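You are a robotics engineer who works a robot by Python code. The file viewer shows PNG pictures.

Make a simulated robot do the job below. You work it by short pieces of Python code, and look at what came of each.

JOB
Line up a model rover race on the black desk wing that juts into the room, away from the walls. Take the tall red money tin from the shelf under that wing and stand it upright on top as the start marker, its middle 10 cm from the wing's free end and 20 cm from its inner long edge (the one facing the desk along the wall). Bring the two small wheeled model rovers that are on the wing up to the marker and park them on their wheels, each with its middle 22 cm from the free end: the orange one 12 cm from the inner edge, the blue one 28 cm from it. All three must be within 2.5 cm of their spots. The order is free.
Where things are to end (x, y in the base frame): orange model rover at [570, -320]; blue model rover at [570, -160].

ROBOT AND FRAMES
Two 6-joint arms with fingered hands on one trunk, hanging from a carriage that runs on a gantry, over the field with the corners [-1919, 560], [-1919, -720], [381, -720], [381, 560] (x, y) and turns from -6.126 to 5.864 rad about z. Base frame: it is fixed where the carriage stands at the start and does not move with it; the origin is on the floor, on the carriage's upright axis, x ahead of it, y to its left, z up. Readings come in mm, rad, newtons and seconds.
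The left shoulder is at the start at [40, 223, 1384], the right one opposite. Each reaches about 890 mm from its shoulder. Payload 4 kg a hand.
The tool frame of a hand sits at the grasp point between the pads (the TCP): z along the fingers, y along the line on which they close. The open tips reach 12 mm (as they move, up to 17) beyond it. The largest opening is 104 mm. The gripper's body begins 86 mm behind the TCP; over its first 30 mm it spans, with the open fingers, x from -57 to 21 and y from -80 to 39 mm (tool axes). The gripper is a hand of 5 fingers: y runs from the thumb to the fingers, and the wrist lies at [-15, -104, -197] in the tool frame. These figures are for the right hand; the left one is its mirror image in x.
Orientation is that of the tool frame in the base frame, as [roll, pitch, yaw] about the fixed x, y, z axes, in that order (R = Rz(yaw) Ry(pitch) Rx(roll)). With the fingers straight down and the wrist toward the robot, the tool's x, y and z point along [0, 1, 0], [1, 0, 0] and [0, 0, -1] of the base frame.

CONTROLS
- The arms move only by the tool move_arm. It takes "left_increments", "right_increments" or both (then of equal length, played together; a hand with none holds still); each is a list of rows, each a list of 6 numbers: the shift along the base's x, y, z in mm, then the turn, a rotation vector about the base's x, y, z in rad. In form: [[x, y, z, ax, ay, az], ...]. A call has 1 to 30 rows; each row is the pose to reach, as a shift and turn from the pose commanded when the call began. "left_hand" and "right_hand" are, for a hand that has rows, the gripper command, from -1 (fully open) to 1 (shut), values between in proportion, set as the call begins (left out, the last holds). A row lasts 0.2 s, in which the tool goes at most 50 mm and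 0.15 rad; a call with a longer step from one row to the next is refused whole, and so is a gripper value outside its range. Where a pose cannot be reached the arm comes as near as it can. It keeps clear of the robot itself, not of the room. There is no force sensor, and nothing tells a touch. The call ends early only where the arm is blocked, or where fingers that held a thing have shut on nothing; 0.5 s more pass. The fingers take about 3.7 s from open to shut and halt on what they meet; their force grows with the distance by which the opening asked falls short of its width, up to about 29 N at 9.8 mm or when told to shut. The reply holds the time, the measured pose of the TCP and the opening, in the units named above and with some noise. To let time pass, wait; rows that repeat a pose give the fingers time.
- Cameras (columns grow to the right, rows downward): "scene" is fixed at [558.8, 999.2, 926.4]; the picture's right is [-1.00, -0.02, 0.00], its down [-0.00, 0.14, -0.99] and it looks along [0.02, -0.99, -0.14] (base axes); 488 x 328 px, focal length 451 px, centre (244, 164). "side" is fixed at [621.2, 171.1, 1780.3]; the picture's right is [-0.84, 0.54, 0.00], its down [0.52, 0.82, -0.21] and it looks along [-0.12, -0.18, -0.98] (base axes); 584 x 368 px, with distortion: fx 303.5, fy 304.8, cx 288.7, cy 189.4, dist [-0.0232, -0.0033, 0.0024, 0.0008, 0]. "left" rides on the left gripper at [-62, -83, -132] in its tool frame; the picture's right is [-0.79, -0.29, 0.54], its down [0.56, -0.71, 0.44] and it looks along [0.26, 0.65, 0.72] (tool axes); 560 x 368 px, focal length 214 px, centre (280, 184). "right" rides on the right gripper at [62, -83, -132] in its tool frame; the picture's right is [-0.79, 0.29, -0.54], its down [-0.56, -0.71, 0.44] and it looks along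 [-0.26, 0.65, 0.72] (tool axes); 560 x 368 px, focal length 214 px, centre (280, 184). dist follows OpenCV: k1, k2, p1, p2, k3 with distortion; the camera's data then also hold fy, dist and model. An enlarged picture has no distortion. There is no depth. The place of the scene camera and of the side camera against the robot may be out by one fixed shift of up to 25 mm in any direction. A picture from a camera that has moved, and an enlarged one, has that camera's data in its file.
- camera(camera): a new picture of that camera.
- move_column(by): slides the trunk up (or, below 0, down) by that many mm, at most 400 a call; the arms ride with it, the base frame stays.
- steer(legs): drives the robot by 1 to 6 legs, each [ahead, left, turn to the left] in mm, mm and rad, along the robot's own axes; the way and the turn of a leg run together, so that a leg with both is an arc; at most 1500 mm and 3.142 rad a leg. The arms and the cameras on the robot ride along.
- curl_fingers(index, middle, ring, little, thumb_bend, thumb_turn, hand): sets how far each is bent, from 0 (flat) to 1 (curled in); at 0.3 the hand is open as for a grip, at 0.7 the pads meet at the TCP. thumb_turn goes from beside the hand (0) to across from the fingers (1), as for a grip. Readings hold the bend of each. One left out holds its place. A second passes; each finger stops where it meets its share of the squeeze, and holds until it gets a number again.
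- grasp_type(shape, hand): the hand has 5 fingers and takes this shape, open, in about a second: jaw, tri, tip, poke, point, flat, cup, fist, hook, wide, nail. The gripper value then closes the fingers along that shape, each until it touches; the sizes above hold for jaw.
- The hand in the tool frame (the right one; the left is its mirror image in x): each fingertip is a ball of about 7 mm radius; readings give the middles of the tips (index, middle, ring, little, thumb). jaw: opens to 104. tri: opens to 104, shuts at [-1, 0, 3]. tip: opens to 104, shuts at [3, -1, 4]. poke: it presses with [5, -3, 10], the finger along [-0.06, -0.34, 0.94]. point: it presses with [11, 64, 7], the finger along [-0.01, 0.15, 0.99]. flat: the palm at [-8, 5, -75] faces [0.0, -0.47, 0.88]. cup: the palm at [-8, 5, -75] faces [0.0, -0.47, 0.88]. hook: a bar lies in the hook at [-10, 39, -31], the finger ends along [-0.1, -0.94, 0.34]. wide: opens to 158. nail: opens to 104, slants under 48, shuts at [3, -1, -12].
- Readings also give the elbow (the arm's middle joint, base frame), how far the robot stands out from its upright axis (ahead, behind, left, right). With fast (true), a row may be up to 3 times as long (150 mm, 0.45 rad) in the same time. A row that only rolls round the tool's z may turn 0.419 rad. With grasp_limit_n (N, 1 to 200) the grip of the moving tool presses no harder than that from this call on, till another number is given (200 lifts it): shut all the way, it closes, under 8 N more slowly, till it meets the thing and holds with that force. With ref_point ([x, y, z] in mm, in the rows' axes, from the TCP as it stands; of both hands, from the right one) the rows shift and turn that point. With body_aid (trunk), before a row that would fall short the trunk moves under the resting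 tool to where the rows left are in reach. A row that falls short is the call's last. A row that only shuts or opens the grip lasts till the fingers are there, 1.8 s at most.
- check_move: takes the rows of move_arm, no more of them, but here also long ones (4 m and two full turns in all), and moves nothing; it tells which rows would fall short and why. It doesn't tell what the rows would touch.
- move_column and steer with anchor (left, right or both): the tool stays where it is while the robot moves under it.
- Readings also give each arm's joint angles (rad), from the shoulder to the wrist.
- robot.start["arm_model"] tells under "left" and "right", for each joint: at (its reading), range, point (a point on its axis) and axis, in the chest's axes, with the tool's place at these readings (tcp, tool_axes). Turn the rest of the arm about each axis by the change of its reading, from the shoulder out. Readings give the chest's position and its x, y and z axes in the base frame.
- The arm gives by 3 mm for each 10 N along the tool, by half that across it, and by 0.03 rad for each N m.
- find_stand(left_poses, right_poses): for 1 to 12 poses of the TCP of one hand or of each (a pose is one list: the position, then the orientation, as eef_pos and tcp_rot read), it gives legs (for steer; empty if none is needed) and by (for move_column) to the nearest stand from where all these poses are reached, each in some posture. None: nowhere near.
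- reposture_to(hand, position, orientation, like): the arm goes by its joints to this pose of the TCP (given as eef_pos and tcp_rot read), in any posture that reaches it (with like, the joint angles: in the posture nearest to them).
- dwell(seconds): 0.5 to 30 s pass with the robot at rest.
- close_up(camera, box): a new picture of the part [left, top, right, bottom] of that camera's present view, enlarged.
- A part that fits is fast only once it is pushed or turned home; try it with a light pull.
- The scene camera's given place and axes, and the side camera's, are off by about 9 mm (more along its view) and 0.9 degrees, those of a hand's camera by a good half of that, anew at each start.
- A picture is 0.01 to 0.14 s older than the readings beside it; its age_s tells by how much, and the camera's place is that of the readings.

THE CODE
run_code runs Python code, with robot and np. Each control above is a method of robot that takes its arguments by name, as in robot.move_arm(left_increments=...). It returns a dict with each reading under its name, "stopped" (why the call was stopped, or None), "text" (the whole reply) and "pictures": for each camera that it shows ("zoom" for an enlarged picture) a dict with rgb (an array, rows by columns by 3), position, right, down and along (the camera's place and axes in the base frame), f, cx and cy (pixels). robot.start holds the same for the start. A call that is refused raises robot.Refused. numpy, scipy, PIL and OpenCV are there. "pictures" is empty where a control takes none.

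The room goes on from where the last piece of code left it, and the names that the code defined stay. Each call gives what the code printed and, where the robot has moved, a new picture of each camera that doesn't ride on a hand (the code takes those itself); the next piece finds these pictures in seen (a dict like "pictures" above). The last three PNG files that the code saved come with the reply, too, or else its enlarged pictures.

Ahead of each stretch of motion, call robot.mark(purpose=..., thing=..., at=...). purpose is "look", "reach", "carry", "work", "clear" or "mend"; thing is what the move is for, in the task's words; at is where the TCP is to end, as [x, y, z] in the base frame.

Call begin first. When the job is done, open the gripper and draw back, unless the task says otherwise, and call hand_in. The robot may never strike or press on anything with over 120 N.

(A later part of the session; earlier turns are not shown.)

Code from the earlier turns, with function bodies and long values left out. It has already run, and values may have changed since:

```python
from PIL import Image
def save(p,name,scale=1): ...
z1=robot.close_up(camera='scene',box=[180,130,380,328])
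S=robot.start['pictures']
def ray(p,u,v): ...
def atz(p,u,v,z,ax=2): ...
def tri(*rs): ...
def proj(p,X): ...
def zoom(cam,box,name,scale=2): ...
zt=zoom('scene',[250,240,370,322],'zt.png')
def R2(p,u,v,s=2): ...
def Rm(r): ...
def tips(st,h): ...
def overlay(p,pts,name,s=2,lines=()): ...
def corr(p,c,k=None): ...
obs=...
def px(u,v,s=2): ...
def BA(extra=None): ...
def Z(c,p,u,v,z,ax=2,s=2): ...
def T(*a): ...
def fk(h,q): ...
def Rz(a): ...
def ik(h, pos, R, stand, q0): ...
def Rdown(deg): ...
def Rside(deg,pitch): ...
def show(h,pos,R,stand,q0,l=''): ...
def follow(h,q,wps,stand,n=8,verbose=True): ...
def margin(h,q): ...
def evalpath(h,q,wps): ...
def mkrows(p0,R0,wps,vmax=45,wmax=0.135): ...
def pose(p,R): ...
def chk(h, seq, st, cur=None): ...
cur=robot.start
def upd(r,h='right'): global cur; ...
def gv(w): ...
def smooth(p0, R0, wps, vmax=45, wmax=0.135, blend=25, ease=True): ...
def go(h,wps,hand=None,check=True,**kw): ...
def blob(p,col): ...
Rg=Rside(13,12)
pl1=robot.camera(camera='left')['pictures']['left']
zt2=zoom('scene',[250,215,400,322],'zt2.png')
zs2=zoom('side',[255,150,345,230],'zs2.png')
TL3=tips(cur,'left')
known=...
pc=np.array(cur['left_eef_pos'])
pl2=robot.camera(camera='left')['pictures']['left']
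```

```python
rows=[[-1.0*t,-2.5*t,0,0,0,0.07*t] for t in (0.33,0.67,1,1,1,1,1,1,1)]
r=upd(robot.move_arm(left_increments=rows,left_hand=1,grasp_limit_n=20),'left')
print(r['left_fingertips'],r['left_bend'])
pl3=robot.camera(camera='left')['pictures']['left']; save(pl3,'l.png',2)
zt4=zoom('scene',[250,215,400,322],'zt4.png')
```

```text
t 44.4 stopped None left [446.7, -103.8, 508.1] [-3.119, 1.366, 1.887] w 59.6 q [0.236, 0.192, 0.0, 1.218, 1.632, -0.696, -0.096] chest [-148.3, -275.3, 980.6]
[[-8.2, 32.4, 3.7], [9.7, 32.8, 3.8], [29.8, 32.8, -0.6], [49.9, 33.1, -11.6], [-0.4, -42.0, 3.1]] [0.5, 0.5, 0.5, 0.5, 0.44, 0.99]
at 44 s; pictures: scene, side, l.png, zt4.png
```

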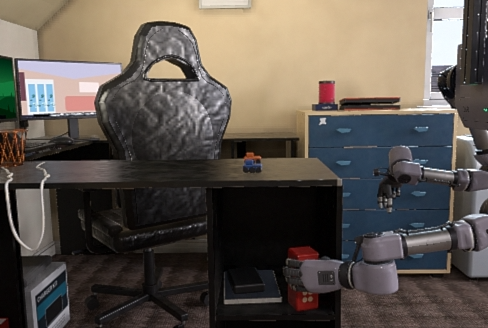

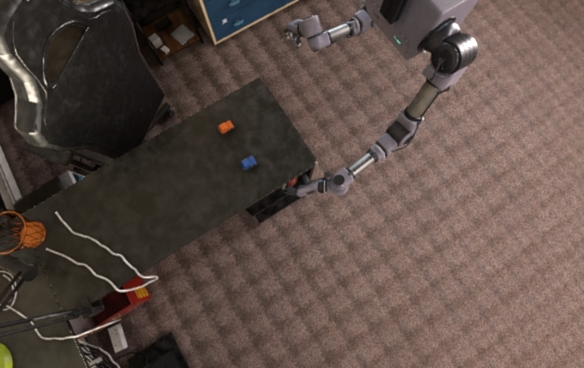

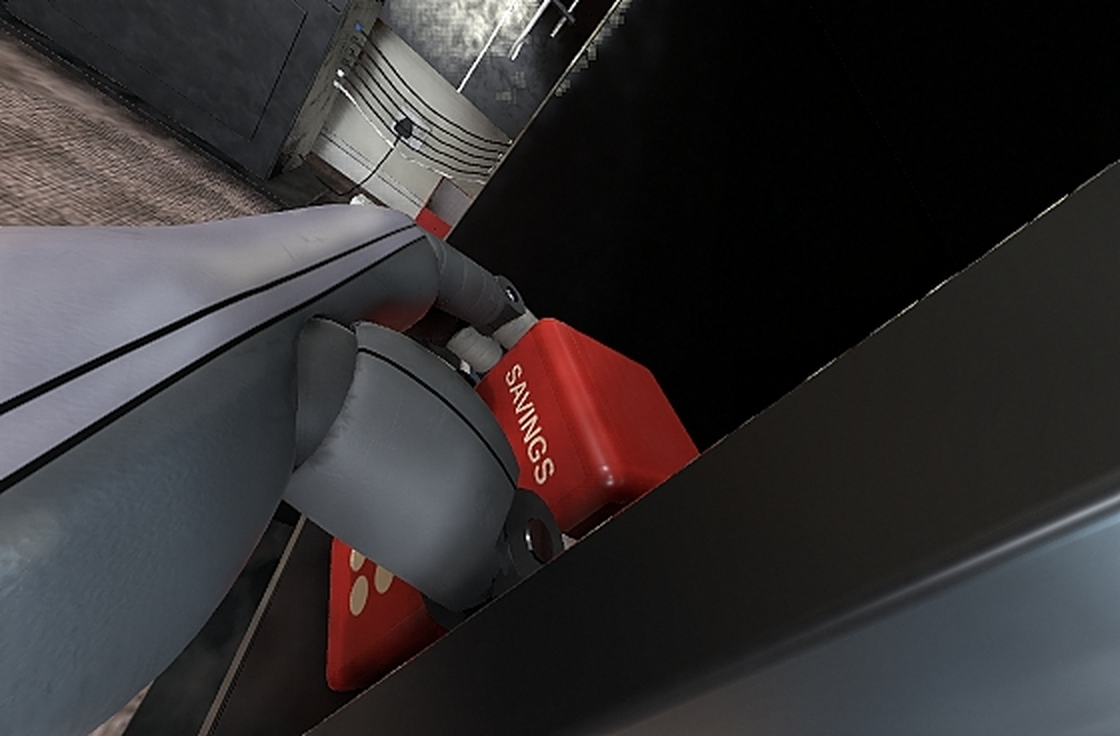

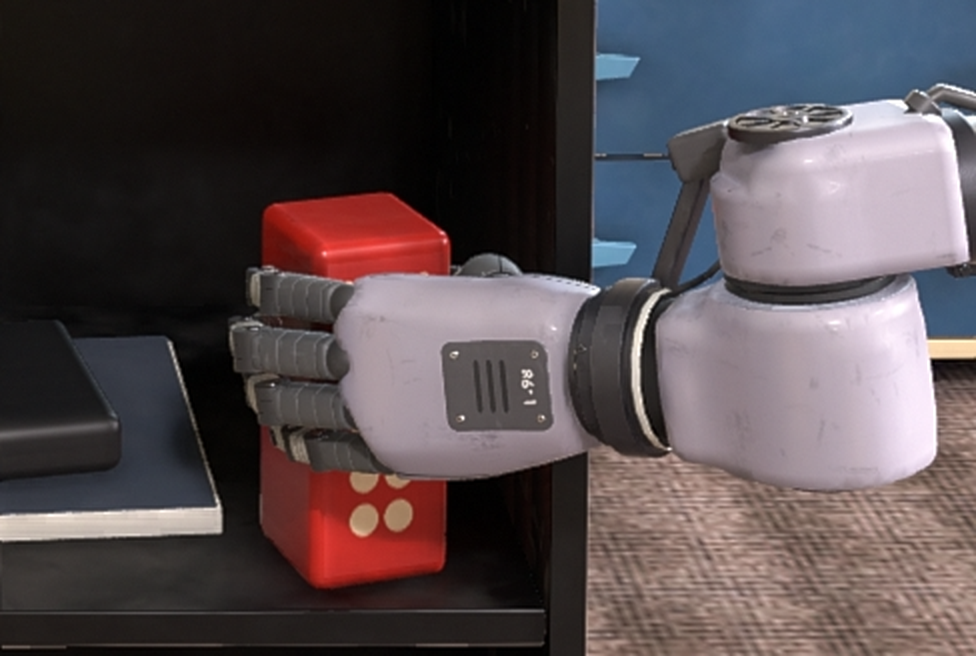

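```python
Pg=np.array(cur['left_eef_pos']);Rgr=Rm(cur['left_tcp_rot'])
robot.mark(purpose='carry',thing='tall red money tin',at=[456,-245,855])
r=go('left',[(Pg+[1,4,20],Rgr,10)])
print(r['left_fingertips'])
pl4=robot.camera(camera='left')['pictures']['left']; save(pl4,'l.png',2)
zt5=zoom('scene',[250,215,400,322],'zt5.png')
```

```text
t 45.6 stopped None left [447.1, -100.5, 527.4] [-3.119, 1.366, 1.887] w 55.4 q [0.209, 0.201, 0.0, 1.312, 1.555, -0.693, 0.014] chest [-148.5, -275.4, 980.6]
[[-7.8, 31.1, 3.8], [10.3, 32.1, 3.4], [29.3, 32.4, 0.1], [48.9, 32.6, -12.5], [-0.3, -40.2, 2.8]]
at 46 s; pictures: scene, side, l.png, zt5.png
```

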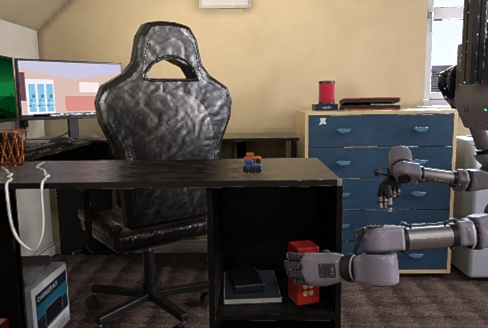

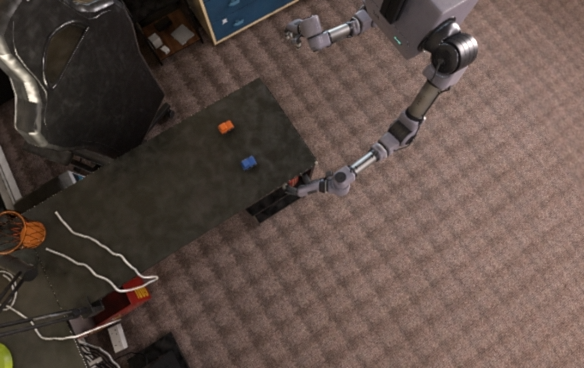

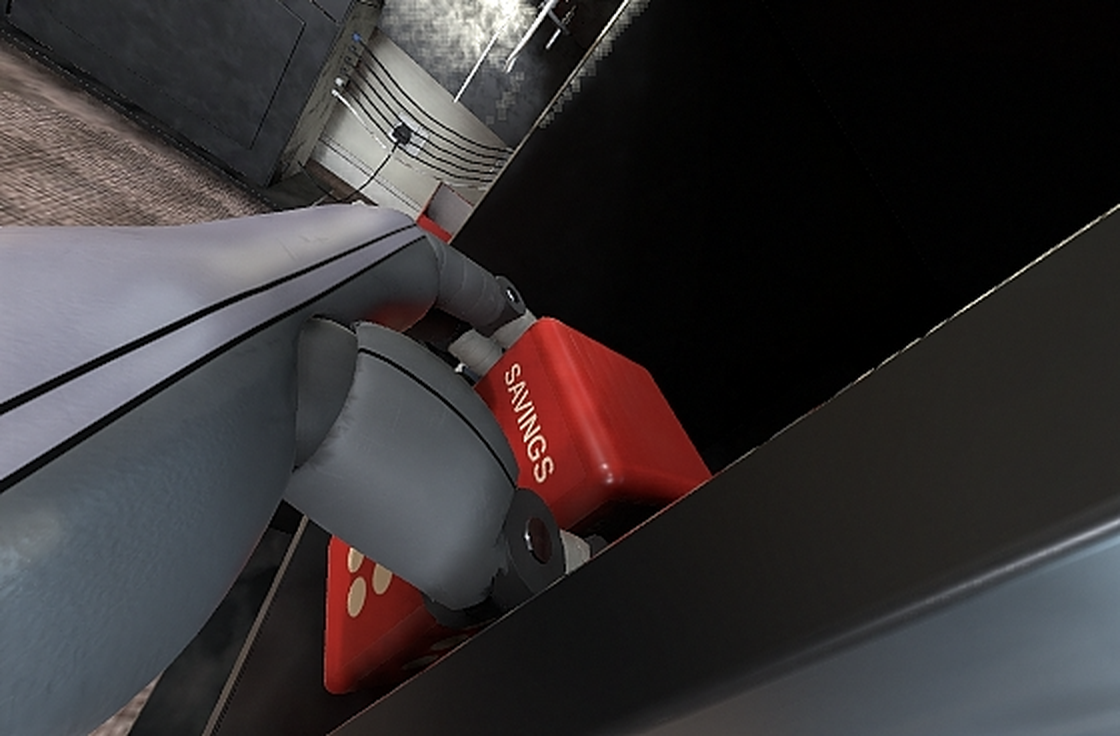

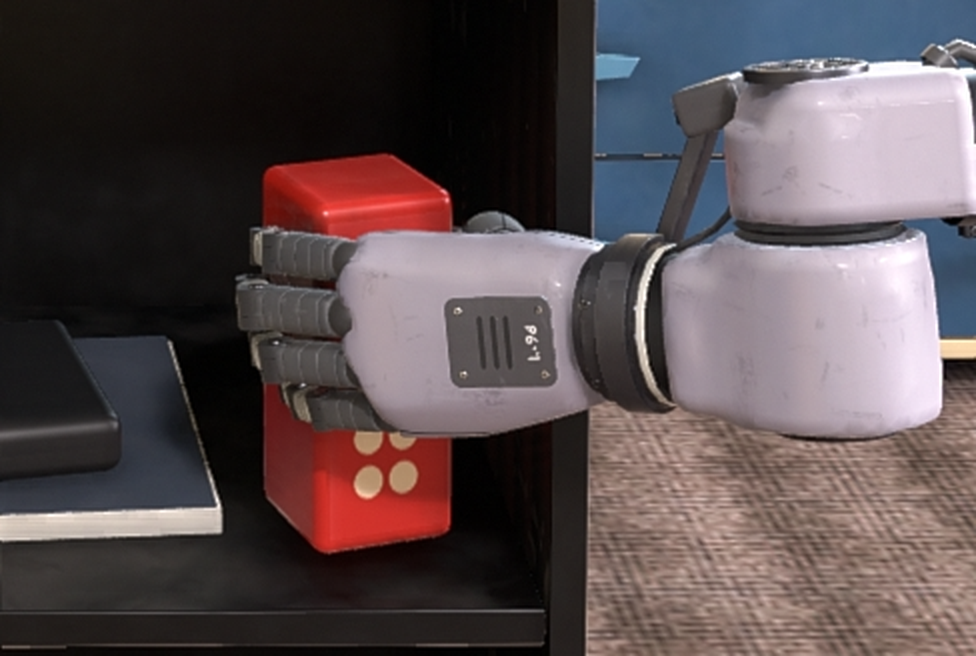

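```python
def Ry_(d): return Rz(np.radians(d))@Rgr
wps=[([449,-10,533],Rgr,32),([450,48,575],Ry_(-3),40),([454,45,892],Ry_(-14),42),([457,-244,888],Ry_(-17.5),40),([457,-244,856.5],Ry_(-17.5),11)]
rows=smooth(np.array(cur['left_eef_pos']),Rm(cur['left_tcp_rot']),wps)
path=np.array(rows)[:,:3]+cur['left_eef_pos']; print(len(rows)); print(path.round()[::1].tolist())
r=go('left',wps)
print(r['left_fingertips'])
pl5=robot.camera(camera='left')['pictures']['left']; save(pl5,'l.png',2)
zt6=zoom('scene',[230,95,370,189],'zt6.png')
zs6=zoom('side',[205,85,335,185],'zs6.png')
```

```text
24
[[447.0, -90.0, 528.0], [448.0, -63.0, 530.0], [449.0, -31.0, 532.0], [449.0, 1.0, 543.0], [450.0, 32.0, 565.0], [450.0, 47.0, 598.0], [451.0, 47.0, 639.0], [451.0, 47.0, 681.0], [452.0, 47.0, 723.0], [452.0, 46.0, 765.0], [453.0, 46.0, 806.0], [453.0, 45.0, 848.0], [454.0, 38.0, 882.0], [454.0, 7.0, 891.0], [455.0, -33.0, 891.0], [455.0, -72.0, 890.0], [456.0, -112.0, 890.0], [456.0, -152.0, 889.0], [456.0, -192.0, 889.0], [457.0, -228.0, 887.0], [457.0, -244.0, 880.0], [457.0, -244.0, 870.0], [457.0, -244.0, 860.0], [457.0, -244.0, 856.0]]
t 50.9 stopped None left [456.4, -243.3, 857.7] [-3.133, 1.367, 1.575] w 52.2 q [0.541, -0.136, 0.0, 1.883, 0.843, -1.339, 0.845] chest [-148.4, -275.3, 980.6]
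[[-7.8, 31.1, 3.8], [9.7, 30.4, 4.7], [29.3, 32.4, 0.1], [49.9, 30.7, -12.3], [-0.3, -40.2, 2.8]]
at 51 s; pictures: scene, side, l.png, zt6.png, zs6.png
```

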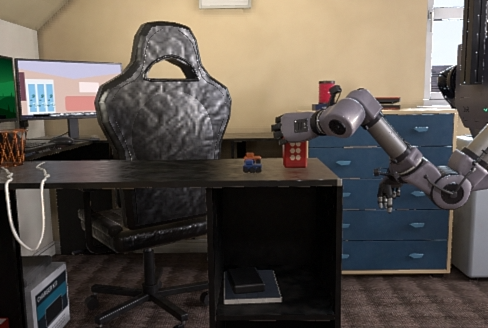

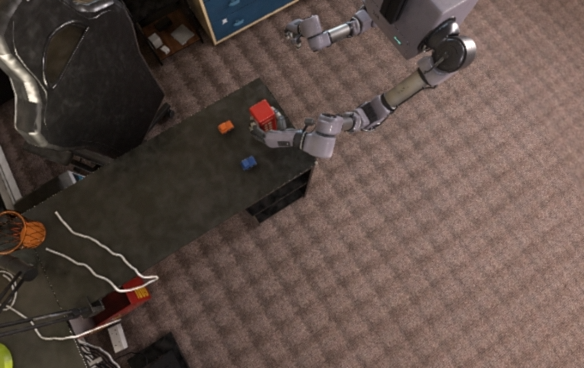

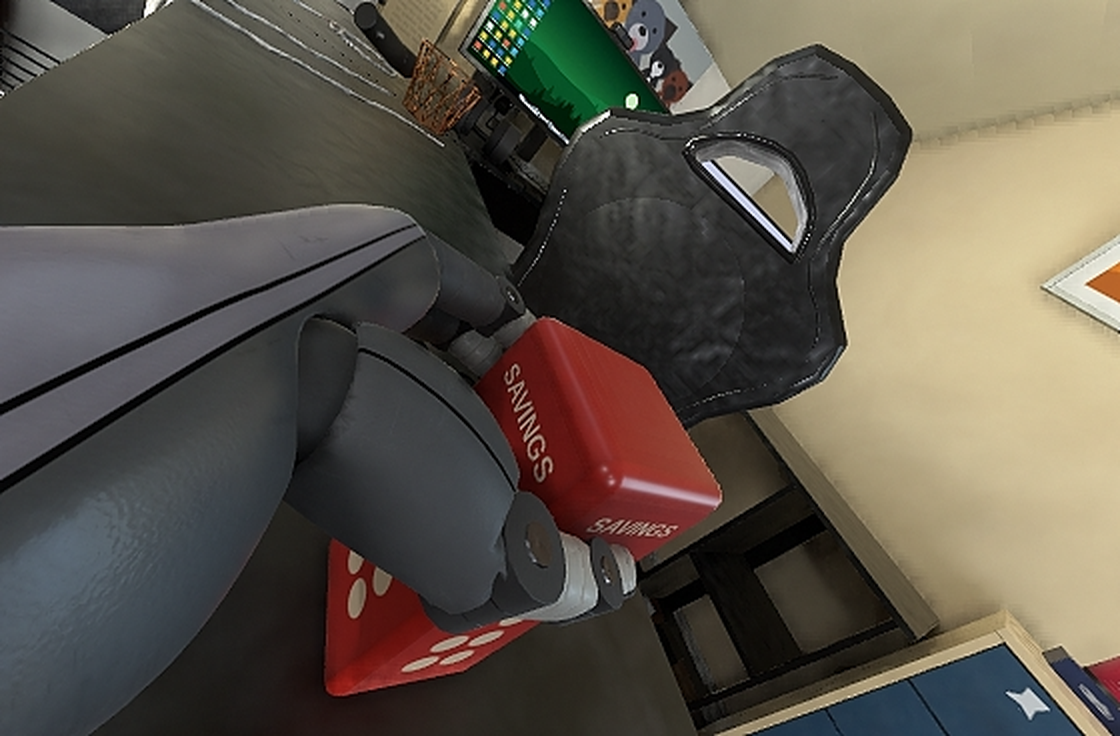

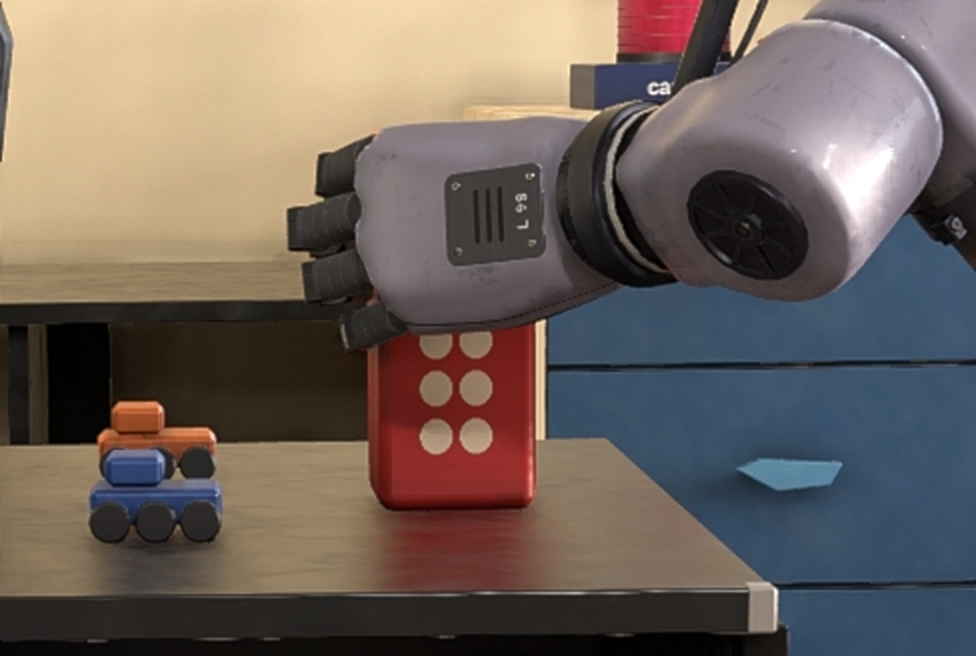

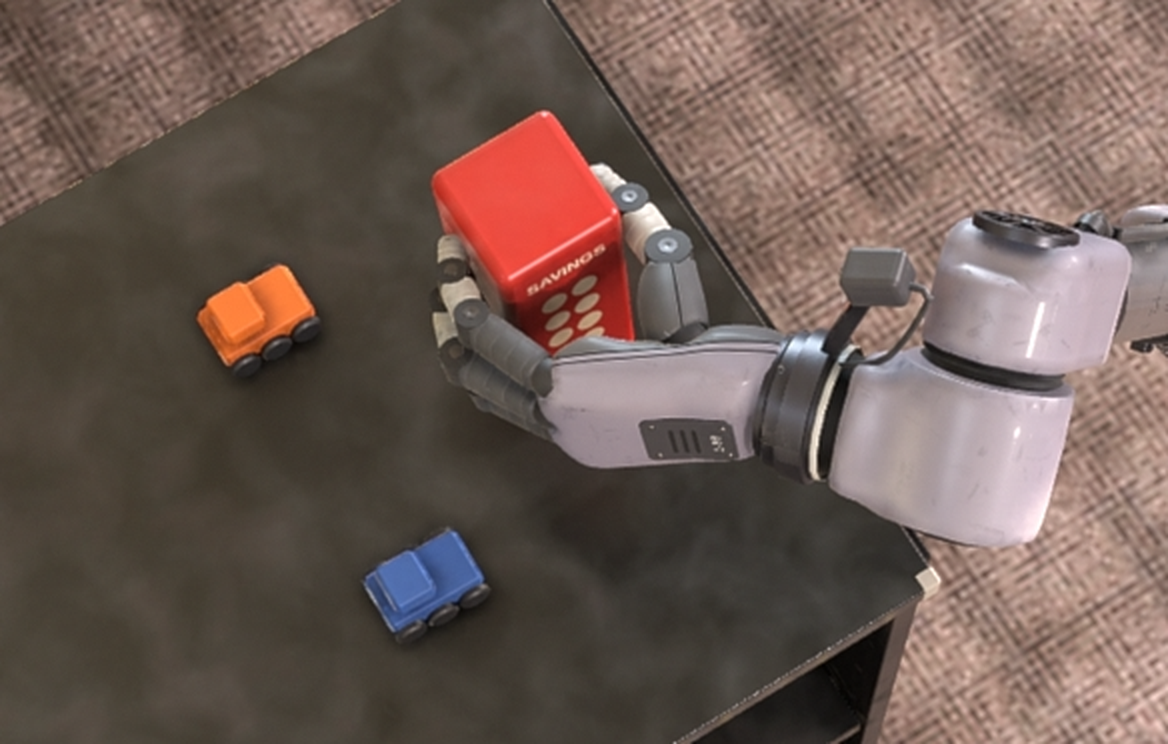

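```python
top=np.array([Z('side',zs6,u,v,890) for u,v in [(430,178),(546,108),(621,208),(508,279)]]); print(top,top.mean(0))
yf=top[2:,1].mean()
print('foot',Z('scene',zt6,455,509,yf-3,1),'blue wheel foot',Z('scene',zt6,155,542,-144,1))
```

```text
[[ 482.559 -271.743  890.   ]
 [ 423.448 -273.127  890.   ]
 [ 420.675 -216.22   890.   ]
 [ 478.39  -214.184  890.   ]] [ 451.268 -243.819  890.   ]
foot [ 451.894 -218.202  741.486] blue wheel foot [ 571.176 -144.     741.135]
at 51 s; pictures: none, as the robot has not moved
```

```python
robot.mark(purpose='clear',thing='tall red money tin',at=[445,-50,890])
r=upd(robot.move_arm(left_increments=[[0,0,0,0,0,0]],left_hand=-1),'left')
assert r['left_gripper_width']>92
p0=np.array(cur['left_eef_pos']);R0=Rm(cur['left_tcp_rot'])
r=go('left',[([454,-170,862],R0,28),([445,-50,890],R0)])
e1=zoom('side',[205,70,325,180],'e1.png')
e2=zoom('scene',[230,95,370,189],'e2.png')
now=robot.camera(camera='scene')['pictures']['scene']
Image.fromarray(np.vstack([S['scene']['rgb'],now['rgb']]).astype(np.uint8)).resize((732,984)).save('e3.png')
```

```text
t 52.6 stopped None left [456.2, -243.8, 853.9] [-3.118, 1.366, 1.591] w 98.4 q [0.539, -0.136, 0.0, 1.883, 0.843, -1.339, 0.843] chest [-148.4, -275.4, 980.6]
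t 54.4 stopped None left [446.8, -47.6, 893.1] [-3.118, 1.366, 1.59] w 98.3 q [0.569, 0.562, 0.0, 1.827, 1.501, -1.159, 0.897] chest [-148.4, -275.4, 980.6]
at 54 s; pictures: scene, side, e1.png, e2.png, e3.png
```

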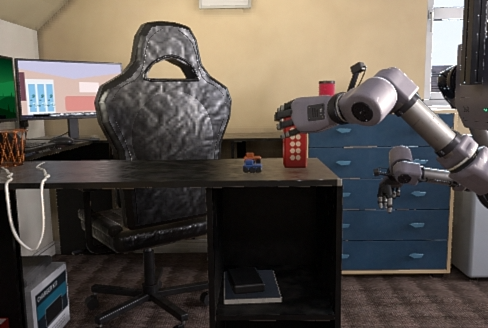

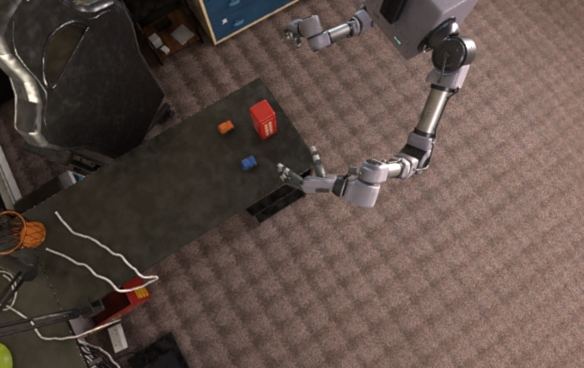

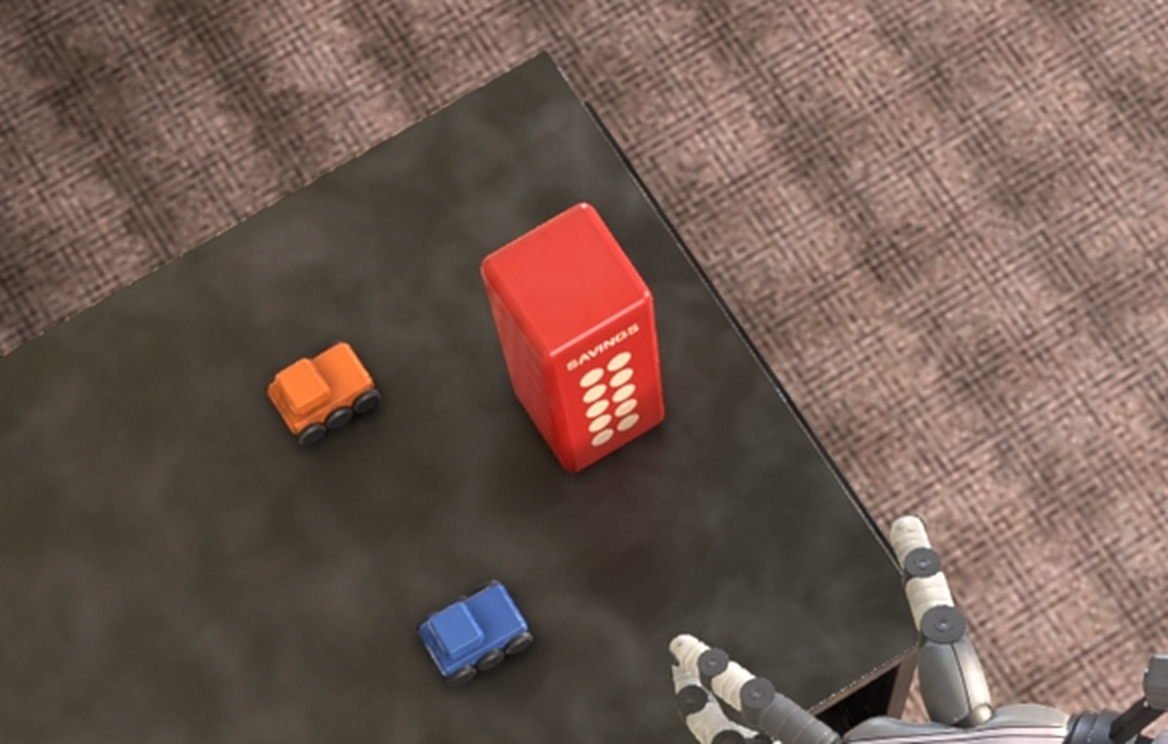

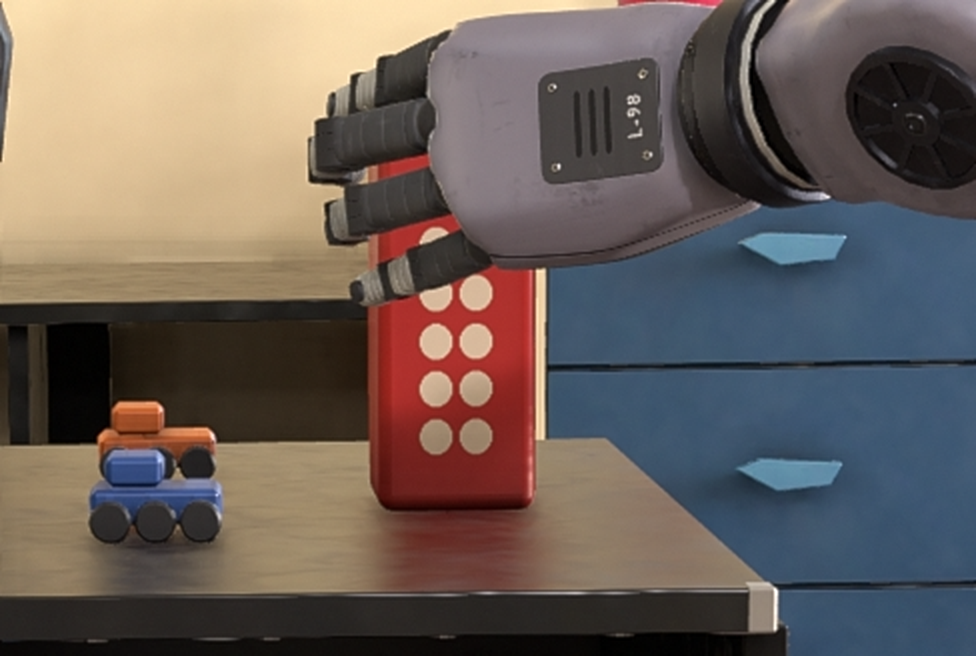

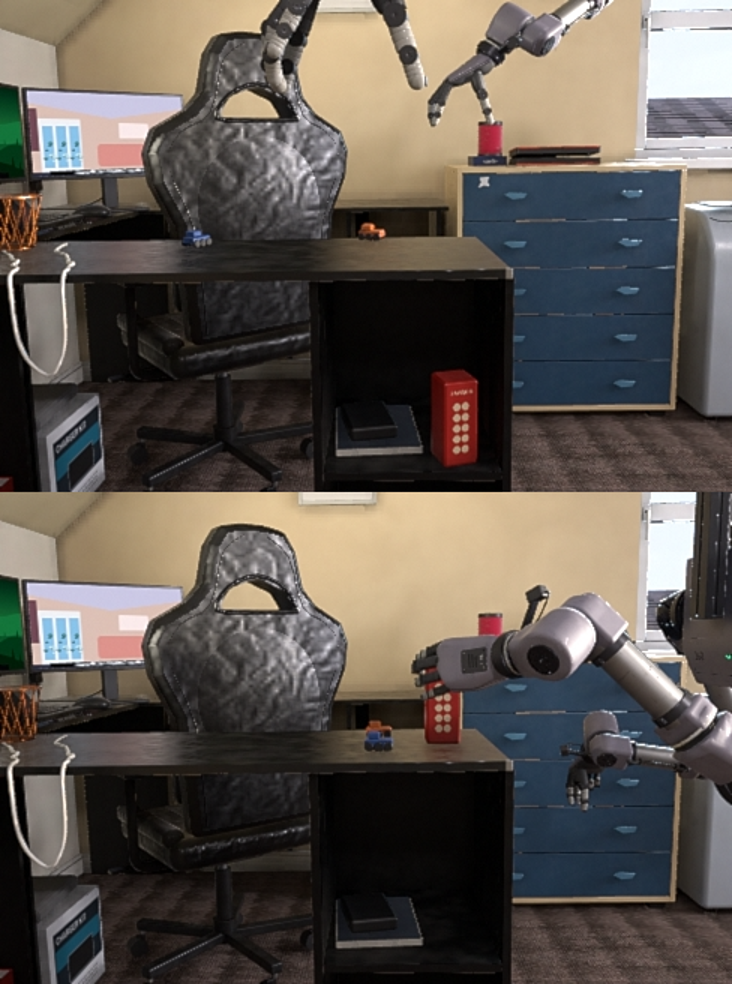

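```python
c=Z('side',e1,548,52,741)
tin=np.mean([Z('side',e1,u,v,890) for u,v in [(479,265),(586,200),(653,292),(551,356)]],0)
org=np.mean([Z('side',e1,u,v,761) for u,v in [(265,388),(346,340),(372,379),(292,427)]],0)
blu=np.mean([Z('side',e1,u,v,761) for u,v in [(416,629),(498,580),(525,622),(443,671)]],0)
print('corner',c)
for n,x in (('tin',tin),('orange',org),('blue',blu)): print(n,x[:2].round(),'from the end / inner edge',(x-c)[:2].round())
```

```text
corner [ 360.043 -436.641  741.   ]
tin [ 451. -243.] from the end / inner edge [ 91. 193.]
orange [ 570. -322.] from the end / inner edge [210. 114.]
blue [ 571. -164.] from the end / inner edge [210. 273.]
at 54 s; pictures: none, as the robot has not moved
```

Request:
hand_in()

```text
Handed in.
```

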